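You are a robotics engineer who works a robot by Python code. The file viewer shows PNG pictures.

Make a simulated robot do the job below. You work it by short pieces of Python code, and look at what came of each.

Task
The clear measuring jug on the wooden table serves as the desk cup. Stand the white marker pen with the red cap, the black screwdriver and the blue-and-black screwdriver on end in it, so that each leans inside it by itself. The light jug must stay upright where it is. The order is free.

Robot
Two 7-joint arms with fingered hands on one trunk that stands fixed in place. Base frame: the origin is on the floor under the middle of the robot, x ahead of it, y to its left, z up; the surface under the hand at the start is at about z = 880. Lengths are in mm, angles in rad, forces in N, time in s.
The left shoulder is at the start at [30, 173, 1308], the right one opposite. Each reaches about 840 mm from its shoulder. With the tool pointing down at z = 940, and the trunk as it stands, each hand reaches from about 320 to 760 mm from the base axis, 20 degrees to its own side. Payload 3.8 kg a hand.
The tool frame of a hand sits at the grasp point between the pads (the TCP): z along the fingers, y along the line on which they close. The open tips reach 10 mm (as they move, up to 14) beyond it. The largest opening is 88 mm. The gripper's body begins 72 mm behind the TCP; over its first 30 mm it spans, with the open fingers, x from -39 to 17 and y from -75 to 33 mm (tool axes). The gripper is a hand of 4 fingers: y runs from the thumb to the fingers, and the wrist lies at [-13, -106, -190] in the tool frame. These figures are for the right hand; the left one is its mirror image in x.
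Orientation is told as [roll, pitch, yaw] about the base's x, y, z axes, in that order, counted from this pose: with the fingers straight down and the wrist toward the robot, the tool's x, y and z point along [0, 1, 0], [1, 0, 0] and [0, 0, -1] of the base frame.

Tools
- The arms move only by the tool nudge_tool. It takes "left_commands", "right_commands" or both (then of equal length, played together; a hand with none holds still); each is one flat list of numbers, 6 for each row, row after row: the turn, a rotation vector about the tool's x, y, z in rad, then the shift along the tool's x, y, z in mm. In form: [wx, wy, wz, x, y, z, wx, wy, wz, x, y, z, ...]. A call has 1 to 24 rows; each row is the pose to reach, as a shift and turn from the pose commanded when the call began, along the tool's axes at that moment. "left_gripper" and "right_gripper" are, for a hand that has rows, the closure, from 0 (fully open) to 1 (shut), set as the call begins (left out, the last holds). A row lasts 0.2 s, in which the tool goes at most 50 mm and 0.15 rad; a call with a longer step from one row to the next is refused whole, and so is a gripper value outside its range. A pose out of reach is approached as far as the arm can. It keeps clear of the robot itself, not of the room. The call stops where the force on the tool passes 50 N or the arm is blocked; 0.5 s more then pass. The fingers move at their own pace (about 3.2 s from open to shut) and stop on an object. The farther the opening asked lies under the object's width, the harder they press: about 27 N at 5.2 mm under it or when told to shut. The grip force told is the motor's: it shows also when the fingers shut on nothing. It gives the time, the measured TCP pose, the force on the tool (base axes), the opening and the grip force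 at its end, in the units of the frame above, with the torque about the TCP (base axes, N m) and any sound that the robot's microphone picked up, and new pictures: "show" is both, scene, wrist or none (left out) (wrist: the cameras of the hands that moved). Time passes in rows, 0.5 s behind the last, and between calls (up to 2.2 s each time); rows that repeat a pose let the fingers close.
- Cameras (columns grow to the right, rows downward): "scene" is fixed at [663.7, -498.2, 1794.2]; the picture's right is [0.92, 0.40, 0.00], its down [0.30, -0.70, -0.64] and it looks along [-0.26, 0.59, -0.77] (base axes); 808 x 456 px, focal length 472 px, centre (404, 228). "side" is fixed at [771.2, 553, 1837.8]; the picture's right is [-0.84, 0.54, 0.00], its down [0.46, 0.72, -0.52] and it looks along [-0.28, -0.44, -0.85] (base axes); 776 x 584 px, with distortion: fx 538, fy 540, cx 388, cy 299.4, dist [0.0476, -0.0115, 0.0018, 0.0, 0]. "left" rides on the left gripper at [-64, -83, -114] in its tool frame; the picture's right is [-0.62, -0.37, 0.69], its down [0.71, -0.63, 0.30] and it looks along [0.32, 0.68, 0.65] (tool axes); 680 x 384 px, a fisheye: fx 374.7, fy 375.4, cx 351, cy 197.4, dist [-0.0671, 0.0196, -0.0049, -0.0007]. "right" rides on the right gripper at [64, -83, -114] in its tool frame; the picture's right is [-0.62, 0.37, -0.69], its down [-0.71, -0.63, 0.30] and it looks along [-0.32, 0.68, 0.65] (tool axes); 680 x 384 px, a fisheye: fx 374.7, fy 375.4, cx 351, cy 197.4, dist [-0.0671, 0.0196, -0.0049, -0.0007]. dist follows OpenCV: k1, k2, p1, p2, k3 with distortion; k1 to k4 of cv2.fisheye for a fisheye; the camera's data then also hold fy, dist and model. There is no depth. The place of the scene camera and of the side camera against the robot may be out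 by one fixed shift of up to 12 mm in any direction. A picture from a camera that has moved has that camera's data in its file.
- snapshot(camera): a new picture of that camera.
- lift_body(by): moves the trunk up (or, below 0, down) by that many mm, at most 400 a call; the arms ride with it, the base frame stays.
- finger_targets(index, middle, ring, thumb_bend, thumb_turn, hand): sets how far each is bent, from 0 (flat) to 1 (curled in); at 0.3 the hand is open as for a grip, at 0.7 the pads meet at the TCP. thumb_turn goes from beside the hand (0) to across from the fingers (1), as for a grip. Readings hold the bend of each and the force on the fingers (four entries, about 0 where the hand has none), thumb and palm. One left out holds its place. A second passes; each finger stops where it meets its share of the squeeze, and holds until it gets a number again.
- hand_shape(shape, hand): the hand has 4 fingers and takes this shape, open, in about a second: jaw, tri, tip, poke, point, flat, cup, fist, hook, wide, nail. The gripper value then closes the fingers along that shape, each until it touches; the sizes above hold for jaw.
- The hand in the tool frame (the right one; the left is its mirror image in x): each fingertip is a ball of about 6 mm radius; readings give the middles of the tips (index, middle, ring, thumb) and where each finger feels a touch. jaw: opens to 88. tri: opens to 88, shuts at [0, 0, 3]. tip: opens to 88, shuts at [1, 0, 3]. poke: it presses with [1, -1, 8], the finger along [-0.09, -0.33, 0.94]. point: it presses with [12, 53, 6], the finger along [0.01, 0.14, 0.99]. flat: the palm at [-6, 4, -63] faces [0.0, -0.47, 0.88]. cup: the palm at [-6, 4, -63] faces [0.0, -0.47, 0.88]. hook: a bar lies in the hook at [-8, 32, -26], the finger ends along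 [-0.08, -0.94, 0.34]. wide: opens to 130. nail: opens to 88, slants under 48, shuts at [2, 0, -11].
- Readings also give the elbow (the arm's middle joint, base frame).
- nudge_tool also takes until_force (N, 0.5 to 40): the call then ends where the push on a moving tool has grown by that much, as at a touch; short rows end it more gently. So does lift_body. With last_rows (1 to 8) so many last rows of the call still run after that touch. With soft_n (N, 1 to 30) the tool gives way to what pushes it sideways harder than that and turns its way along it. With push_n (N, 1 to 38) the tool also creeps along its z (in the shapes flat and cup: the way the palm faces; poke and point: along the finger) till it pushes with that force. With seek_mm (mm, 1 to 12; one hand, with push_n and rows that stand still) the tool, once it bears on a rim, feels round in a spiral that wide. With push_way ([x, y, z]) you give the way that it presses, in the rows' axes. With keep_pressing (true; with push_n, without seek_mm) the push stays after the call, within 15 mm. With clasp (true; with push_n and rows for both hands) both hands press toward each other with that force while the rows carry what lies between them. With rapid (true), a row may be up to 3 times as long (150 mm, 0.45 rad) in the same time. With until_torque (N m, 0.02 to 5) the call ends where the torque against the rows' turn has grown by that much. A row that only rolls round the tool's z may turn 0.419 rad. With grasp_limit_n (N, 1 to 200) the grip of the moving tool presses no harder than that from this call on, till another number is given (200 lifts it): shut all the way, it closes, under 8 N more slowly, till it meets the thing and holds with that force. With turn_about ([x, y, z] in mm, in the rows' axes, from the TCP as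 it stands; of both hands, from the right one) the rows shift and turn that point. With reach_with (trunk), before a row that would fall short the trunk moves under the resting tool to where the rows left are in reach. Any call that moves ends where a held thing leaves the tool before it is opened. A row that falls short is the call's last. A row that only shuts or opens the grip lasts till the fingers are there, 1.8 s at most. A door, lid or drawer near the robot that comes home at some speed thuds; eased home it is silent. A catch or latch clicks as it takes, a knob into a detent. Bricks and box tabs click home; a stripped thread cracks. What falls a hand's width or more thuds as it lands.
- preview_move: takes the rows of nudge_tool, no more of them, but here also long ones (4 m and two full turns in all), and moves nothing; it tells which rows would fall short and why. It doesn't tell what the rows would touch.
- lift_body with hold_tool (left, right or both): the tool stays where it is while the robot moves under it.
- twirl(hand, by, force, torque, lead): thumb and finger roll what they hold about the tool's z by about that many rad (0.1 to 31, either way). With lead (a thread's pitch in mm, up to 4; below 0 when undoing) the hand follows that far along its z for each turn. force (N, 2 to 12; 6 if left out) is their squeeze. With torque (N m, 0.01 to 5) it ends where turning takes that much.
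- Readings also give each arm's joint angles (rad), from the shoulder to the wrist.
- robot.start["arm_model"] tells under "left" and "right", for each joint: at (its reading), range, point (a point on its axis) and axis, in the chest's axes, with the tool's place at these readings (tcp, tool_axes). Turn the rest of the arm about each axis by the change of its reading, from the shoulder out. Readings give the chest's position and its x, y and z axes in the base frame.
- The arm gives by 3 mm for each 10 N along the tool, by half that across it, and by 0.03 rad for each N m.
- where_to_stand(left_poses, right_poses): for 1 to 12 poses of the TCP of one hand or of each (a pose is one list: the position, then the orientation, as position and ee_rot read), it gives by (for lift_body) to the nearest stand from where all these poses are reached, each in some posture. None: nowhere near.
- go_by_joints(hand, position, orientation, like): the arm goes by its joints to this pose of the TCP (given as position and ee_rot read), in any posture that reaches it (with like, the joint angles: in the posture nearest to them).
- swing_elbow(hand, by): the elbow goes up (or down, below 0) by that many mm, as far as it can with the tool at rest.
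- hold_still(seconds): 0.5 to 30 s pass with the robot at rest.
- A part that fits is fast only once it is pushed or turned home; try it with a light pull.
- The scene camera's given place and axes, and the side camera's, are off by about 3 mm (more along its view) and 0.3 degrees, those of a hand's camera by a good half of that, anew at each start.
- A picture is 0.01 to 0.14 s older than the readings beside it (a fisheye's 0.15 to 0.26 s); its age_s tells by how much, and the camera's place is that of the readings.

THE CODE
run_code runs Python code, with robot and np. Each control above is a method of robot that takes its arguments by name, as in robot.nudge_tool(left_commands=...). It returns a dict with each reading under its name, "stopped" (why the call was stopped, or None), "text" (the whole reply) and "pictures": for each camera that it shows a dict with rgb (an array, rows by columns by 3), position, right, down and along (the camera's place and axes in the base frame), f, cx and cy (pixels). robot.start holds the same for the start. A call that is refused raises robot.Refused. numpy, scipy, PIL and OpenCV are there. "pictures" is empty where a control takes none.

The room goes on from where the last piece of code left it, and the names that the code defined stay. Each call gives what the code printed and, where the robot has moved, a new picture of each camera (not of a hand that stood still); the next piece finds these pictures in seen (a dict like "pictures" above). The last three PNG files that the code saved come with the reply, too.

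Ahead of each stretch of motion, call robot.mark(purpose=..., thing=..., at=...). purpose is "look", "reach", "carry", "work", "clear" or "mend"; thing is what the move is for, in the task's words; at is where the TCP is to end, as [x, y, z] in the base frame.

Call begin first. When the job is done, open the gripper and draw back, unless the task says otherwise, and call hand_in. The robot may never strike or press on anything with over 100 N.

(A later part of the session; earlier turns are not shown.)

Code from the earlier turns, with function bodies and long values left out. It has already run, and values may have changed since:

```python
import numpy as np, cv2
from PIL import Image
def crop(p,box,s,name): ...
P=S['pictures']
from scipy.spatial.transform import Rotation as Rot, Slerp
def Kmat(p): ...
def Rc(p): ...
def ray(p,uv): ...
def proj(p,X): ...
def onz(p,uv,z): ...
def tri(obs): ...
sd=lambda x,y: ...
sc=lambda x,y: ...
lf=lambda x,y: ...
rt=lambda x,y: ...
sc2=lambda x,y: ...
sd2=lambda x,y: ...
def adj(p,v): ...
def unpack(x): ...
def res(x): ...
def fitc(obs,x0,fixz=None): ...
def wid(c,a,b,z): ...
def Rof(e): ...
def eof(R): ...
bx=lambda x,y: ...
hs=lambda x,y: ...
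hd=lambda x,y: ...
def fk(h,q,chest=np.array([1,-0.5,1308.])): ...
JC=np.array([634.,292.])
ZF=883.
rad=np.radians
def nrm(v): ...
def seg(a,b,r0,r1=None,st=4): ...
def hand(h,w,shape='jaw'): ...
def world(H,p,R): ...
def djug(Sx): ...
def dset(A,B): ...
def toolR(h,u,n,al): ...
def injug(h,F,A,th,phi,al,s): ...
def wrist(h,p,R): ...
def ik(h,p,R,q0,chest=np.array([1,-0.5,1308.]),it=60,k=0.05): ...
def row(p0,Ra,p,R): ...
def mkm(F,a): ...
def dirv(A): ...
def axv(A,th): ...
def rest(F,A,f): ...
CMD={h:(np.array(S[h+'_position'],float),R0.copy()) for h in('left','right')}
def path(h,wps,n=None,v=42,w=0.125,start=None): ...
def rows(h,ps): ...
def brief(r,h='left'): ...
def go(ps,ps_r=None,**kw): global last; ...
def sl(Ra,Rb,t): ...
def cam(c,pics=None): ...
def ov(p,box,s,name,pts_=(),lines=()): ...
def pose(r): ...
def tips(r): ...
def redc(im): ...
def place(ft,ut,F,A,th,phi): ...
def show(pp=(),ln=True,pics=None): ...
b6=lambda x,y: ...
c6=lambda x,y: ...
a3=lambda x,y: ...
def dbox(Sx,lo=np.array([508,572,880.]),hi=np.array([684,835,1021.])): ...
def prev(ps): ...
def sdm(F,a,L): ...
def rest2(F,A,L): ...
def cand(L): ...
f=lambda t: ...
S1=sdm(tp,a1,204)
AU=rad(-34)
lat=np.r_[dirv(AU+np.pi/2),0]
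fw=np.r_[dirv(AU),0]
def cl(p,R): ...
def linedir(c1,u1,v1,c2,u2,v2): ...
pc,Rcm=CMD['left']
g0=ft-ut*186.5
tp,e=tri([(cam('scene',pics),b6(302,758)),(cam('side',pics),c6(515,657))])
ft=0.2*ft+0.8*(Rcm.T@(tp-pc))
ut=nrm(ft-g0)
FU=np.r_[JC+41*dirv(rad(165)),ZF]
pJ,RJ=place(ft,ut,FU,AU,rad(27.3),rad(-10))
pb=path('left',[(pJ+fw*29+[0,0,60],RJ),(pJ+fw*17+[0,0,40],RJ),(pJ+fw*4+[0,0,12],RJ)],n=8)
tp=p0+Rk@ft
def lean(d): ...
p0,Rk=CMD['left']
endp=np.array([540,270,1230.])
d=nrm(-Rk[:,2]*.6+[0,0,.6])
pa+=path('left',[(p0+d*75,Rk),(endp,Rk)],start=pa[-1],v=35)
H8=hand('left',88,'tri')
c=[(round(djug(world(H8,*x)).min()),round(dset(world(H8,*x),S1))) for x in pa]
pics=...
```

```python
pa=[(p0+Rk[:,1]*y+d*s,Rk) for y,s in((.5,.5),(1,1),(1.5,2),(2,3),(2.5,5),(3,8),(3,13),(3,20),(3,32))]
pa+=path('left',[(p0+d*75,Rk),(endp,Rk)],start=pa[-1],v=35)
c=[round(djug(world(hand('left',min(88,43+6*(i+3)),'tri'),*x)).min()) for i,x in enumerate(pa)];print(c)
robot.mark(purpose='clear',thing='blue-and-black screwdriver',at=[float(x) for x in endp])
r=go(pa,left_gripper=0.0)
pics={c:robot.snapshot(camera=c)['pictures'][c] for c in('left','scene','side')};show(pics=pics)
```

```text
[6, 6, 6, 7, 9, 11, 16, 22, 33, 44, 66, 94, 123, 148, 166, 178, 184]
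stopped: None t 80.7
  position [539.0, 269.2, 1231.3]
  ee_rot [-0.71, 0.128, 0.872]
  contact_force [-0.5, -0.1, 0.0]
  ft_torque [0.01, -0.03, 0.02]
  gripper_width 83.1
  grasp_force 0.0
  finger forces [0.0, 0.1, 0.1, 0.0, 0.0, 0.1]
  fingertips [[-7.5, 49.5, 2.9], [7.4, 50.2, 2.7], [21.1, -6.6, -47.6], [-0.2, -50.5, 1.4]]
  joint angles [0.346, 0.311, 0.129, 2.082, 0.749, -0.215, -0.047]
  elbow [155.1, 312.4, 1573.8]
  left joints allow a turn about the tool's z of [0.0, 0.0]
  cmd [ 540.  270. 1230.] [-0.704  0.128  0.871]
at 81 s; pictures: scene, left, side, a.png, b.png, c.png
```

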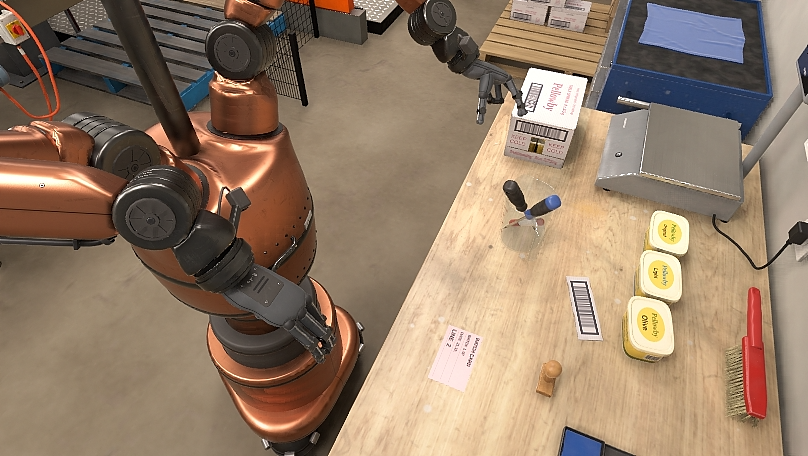

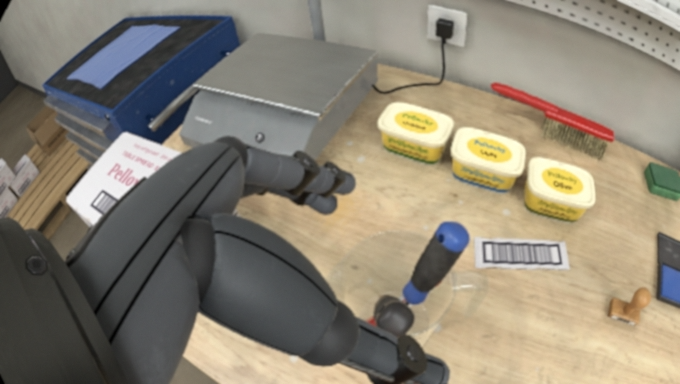

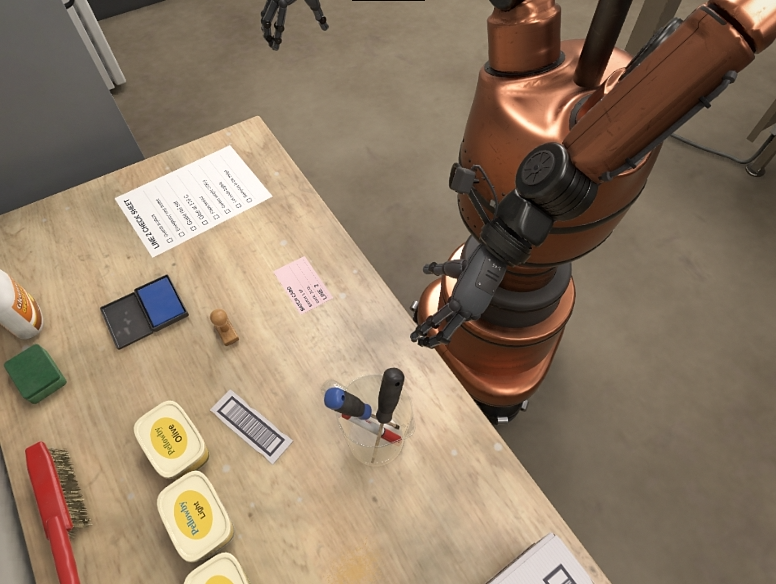

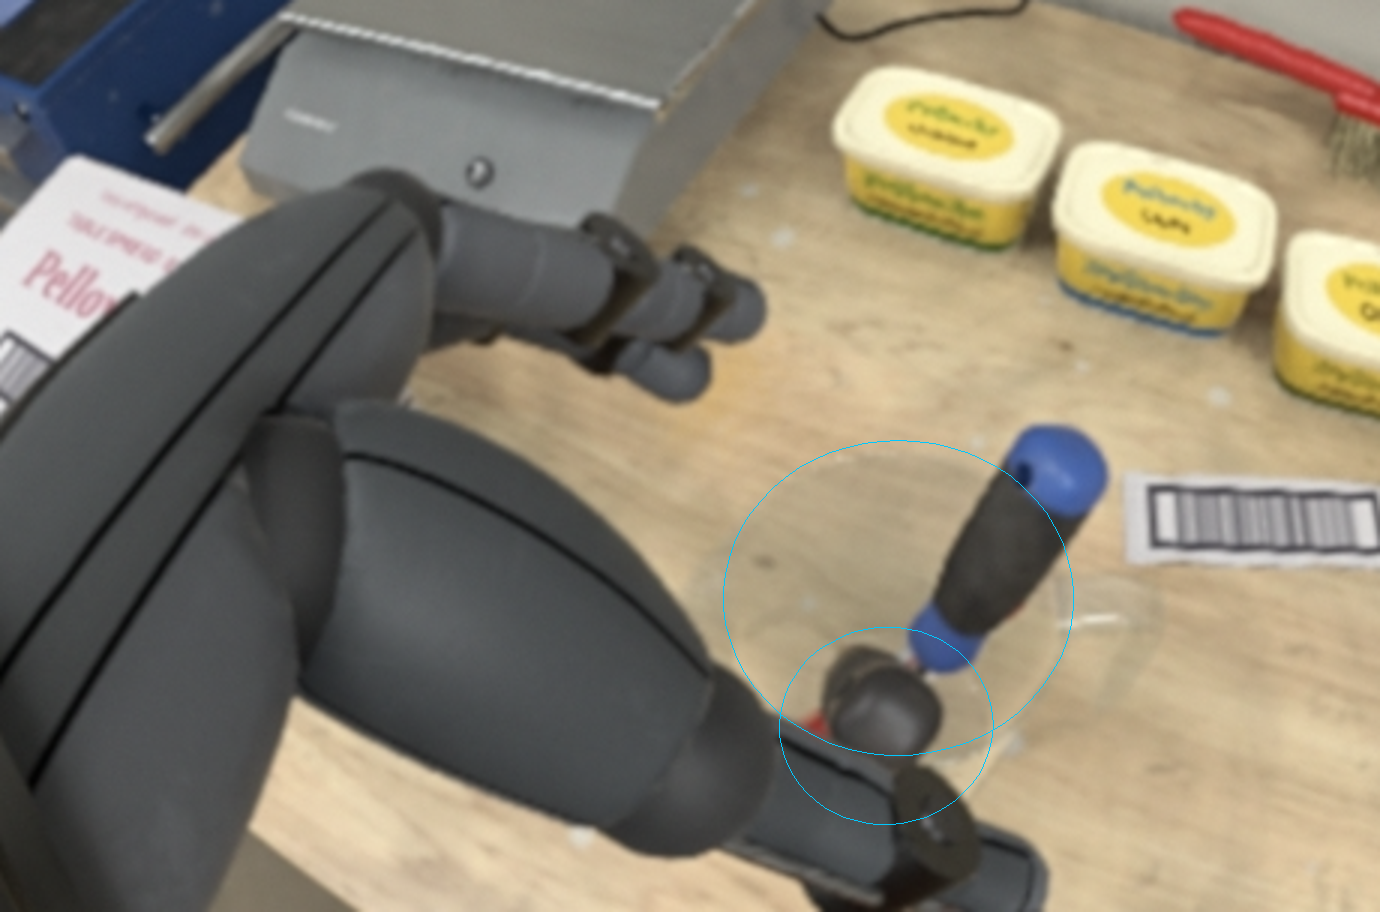

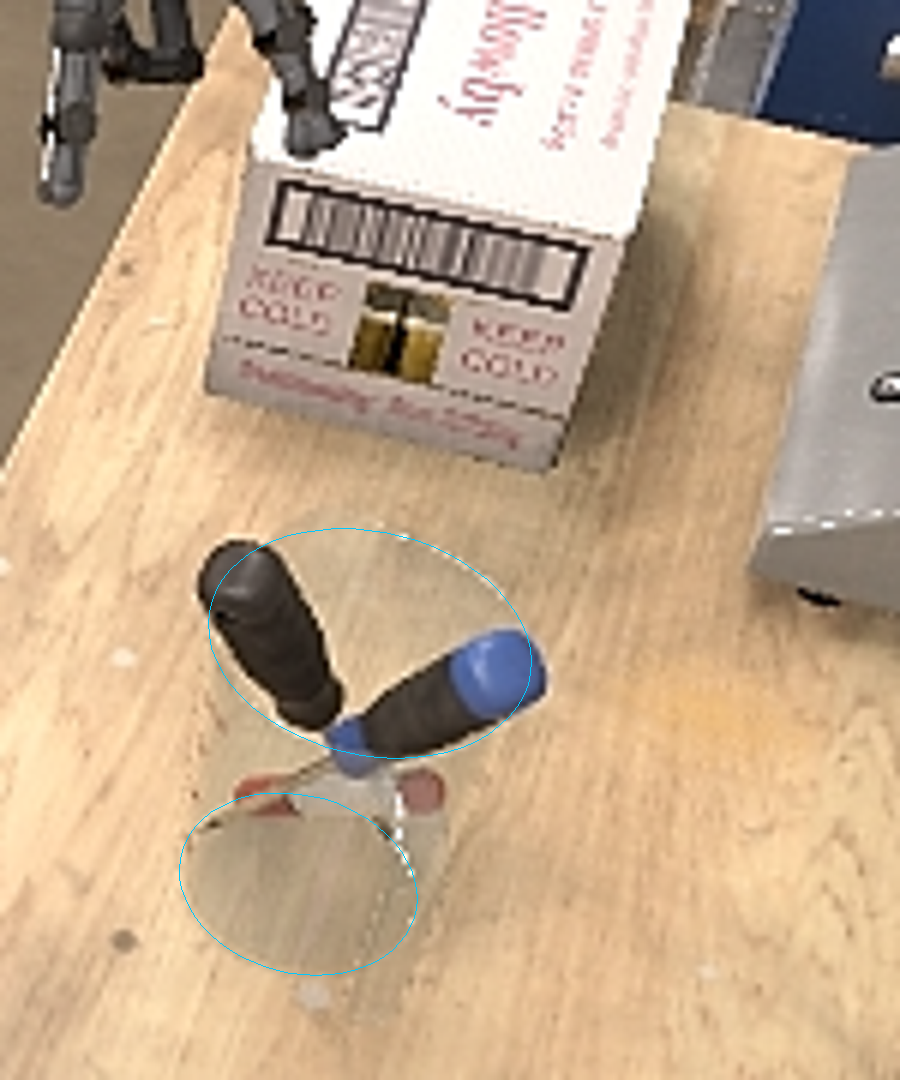

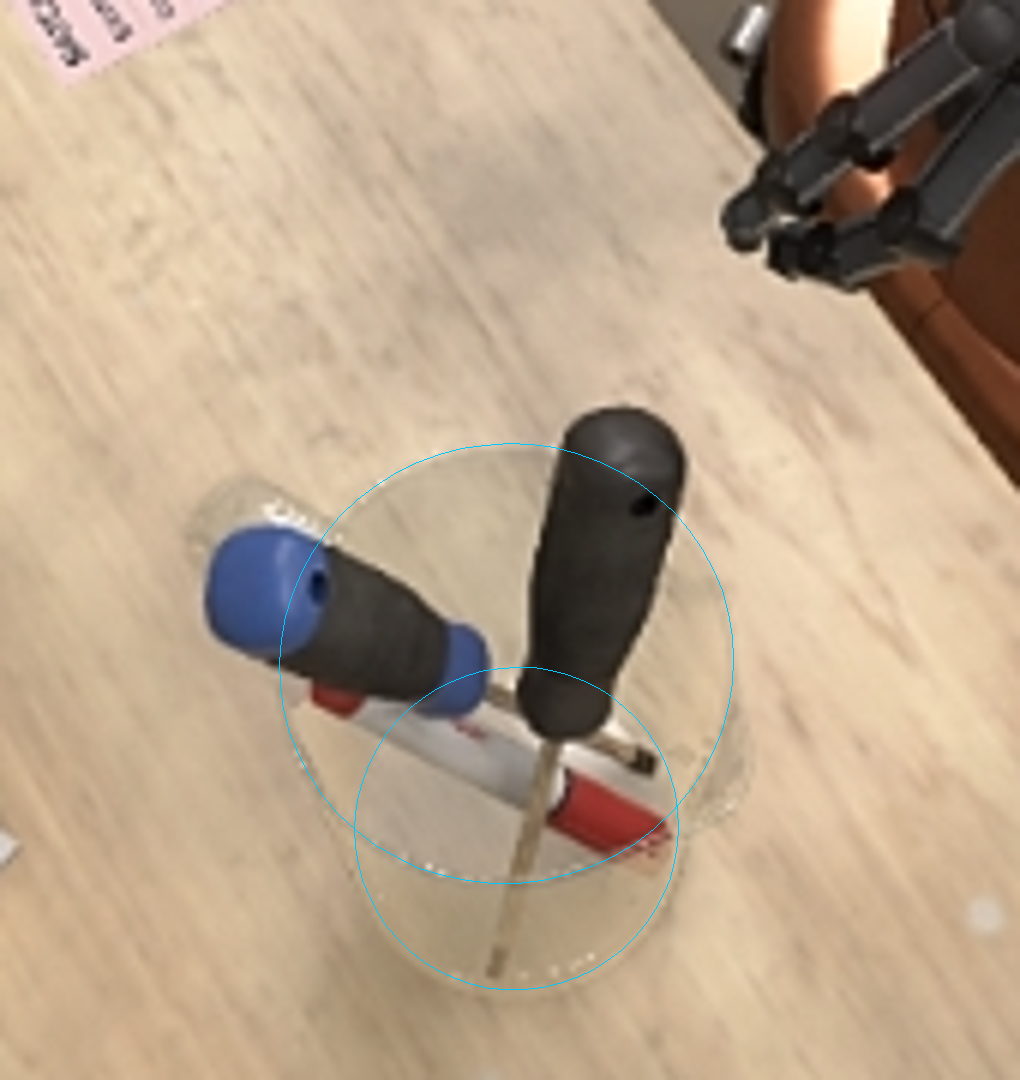

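```python
p2={c:robot.snapshot(camera=c)['pictures'][c] for c in('scene','side')}
g=lambda im:cv2.GaussianBlur(im.astype(np.float32).mean(2),(0,0),1)
a,b=g(p2['side']['rgb'])[360:475,315:420],g(pics['side']['rgb'])[360:475,315:420];print('max change round the jug',np.abs(a/a.mean()-b/b.mean()).max())
bt,e=tri([(cam('scene',p2),b6(512,668)),(cam('side',p2),c6(250,580))]);tp,e2=tri([(cam('scene',p2),b6(201,832)),(cam('side',p2),c6(655,768))]);print(bt,tp,e,e2,np.degrees(np.arccos(nrm(bt-tp)[2])))
for c,n in(('scene','a.png'),('side','b.png')):
    Image.fromarray(((p2[c]['rgb'].astype(int)+P[c]['rgb'])//2).astype(np.uint8)).save(n)
```

```text
max change round the jug 0.007791519
[ 685.246  254.126 1067.214] [590.16  300.546 883.053] [0.2, 0.2] [0.1, 0.1] 29.87994273891648
at 81 s; pictures: a.png, b.png
```

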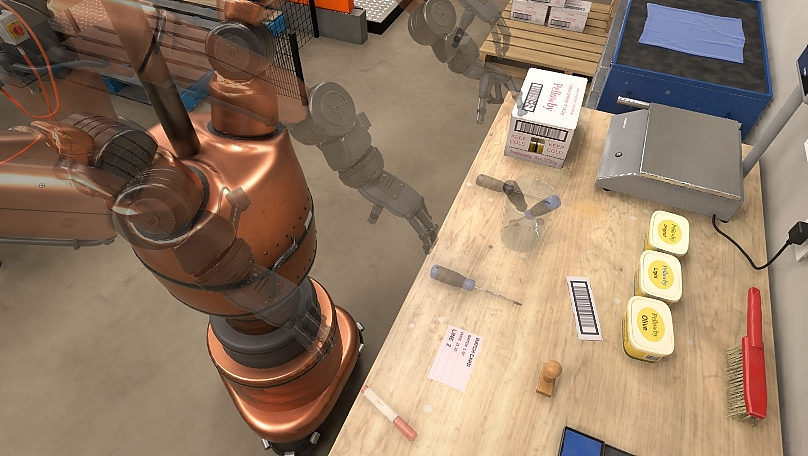

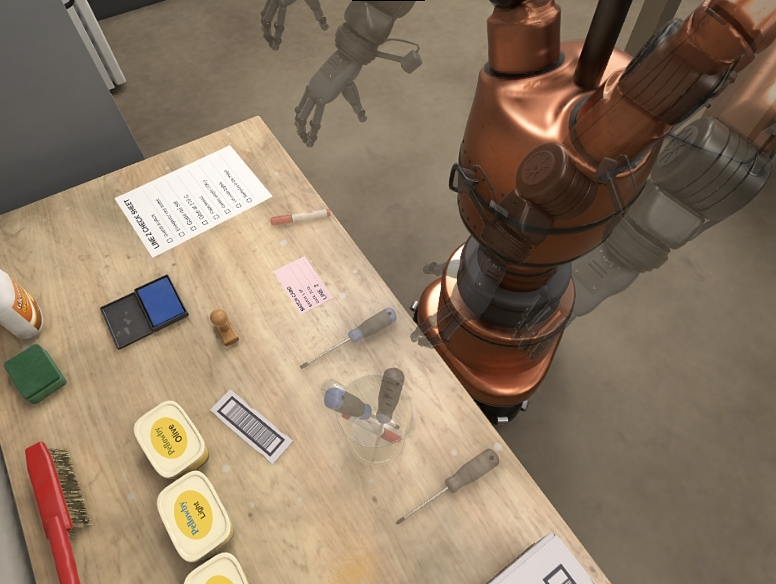

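Request:
hand_in()

```text
Handed in.
```

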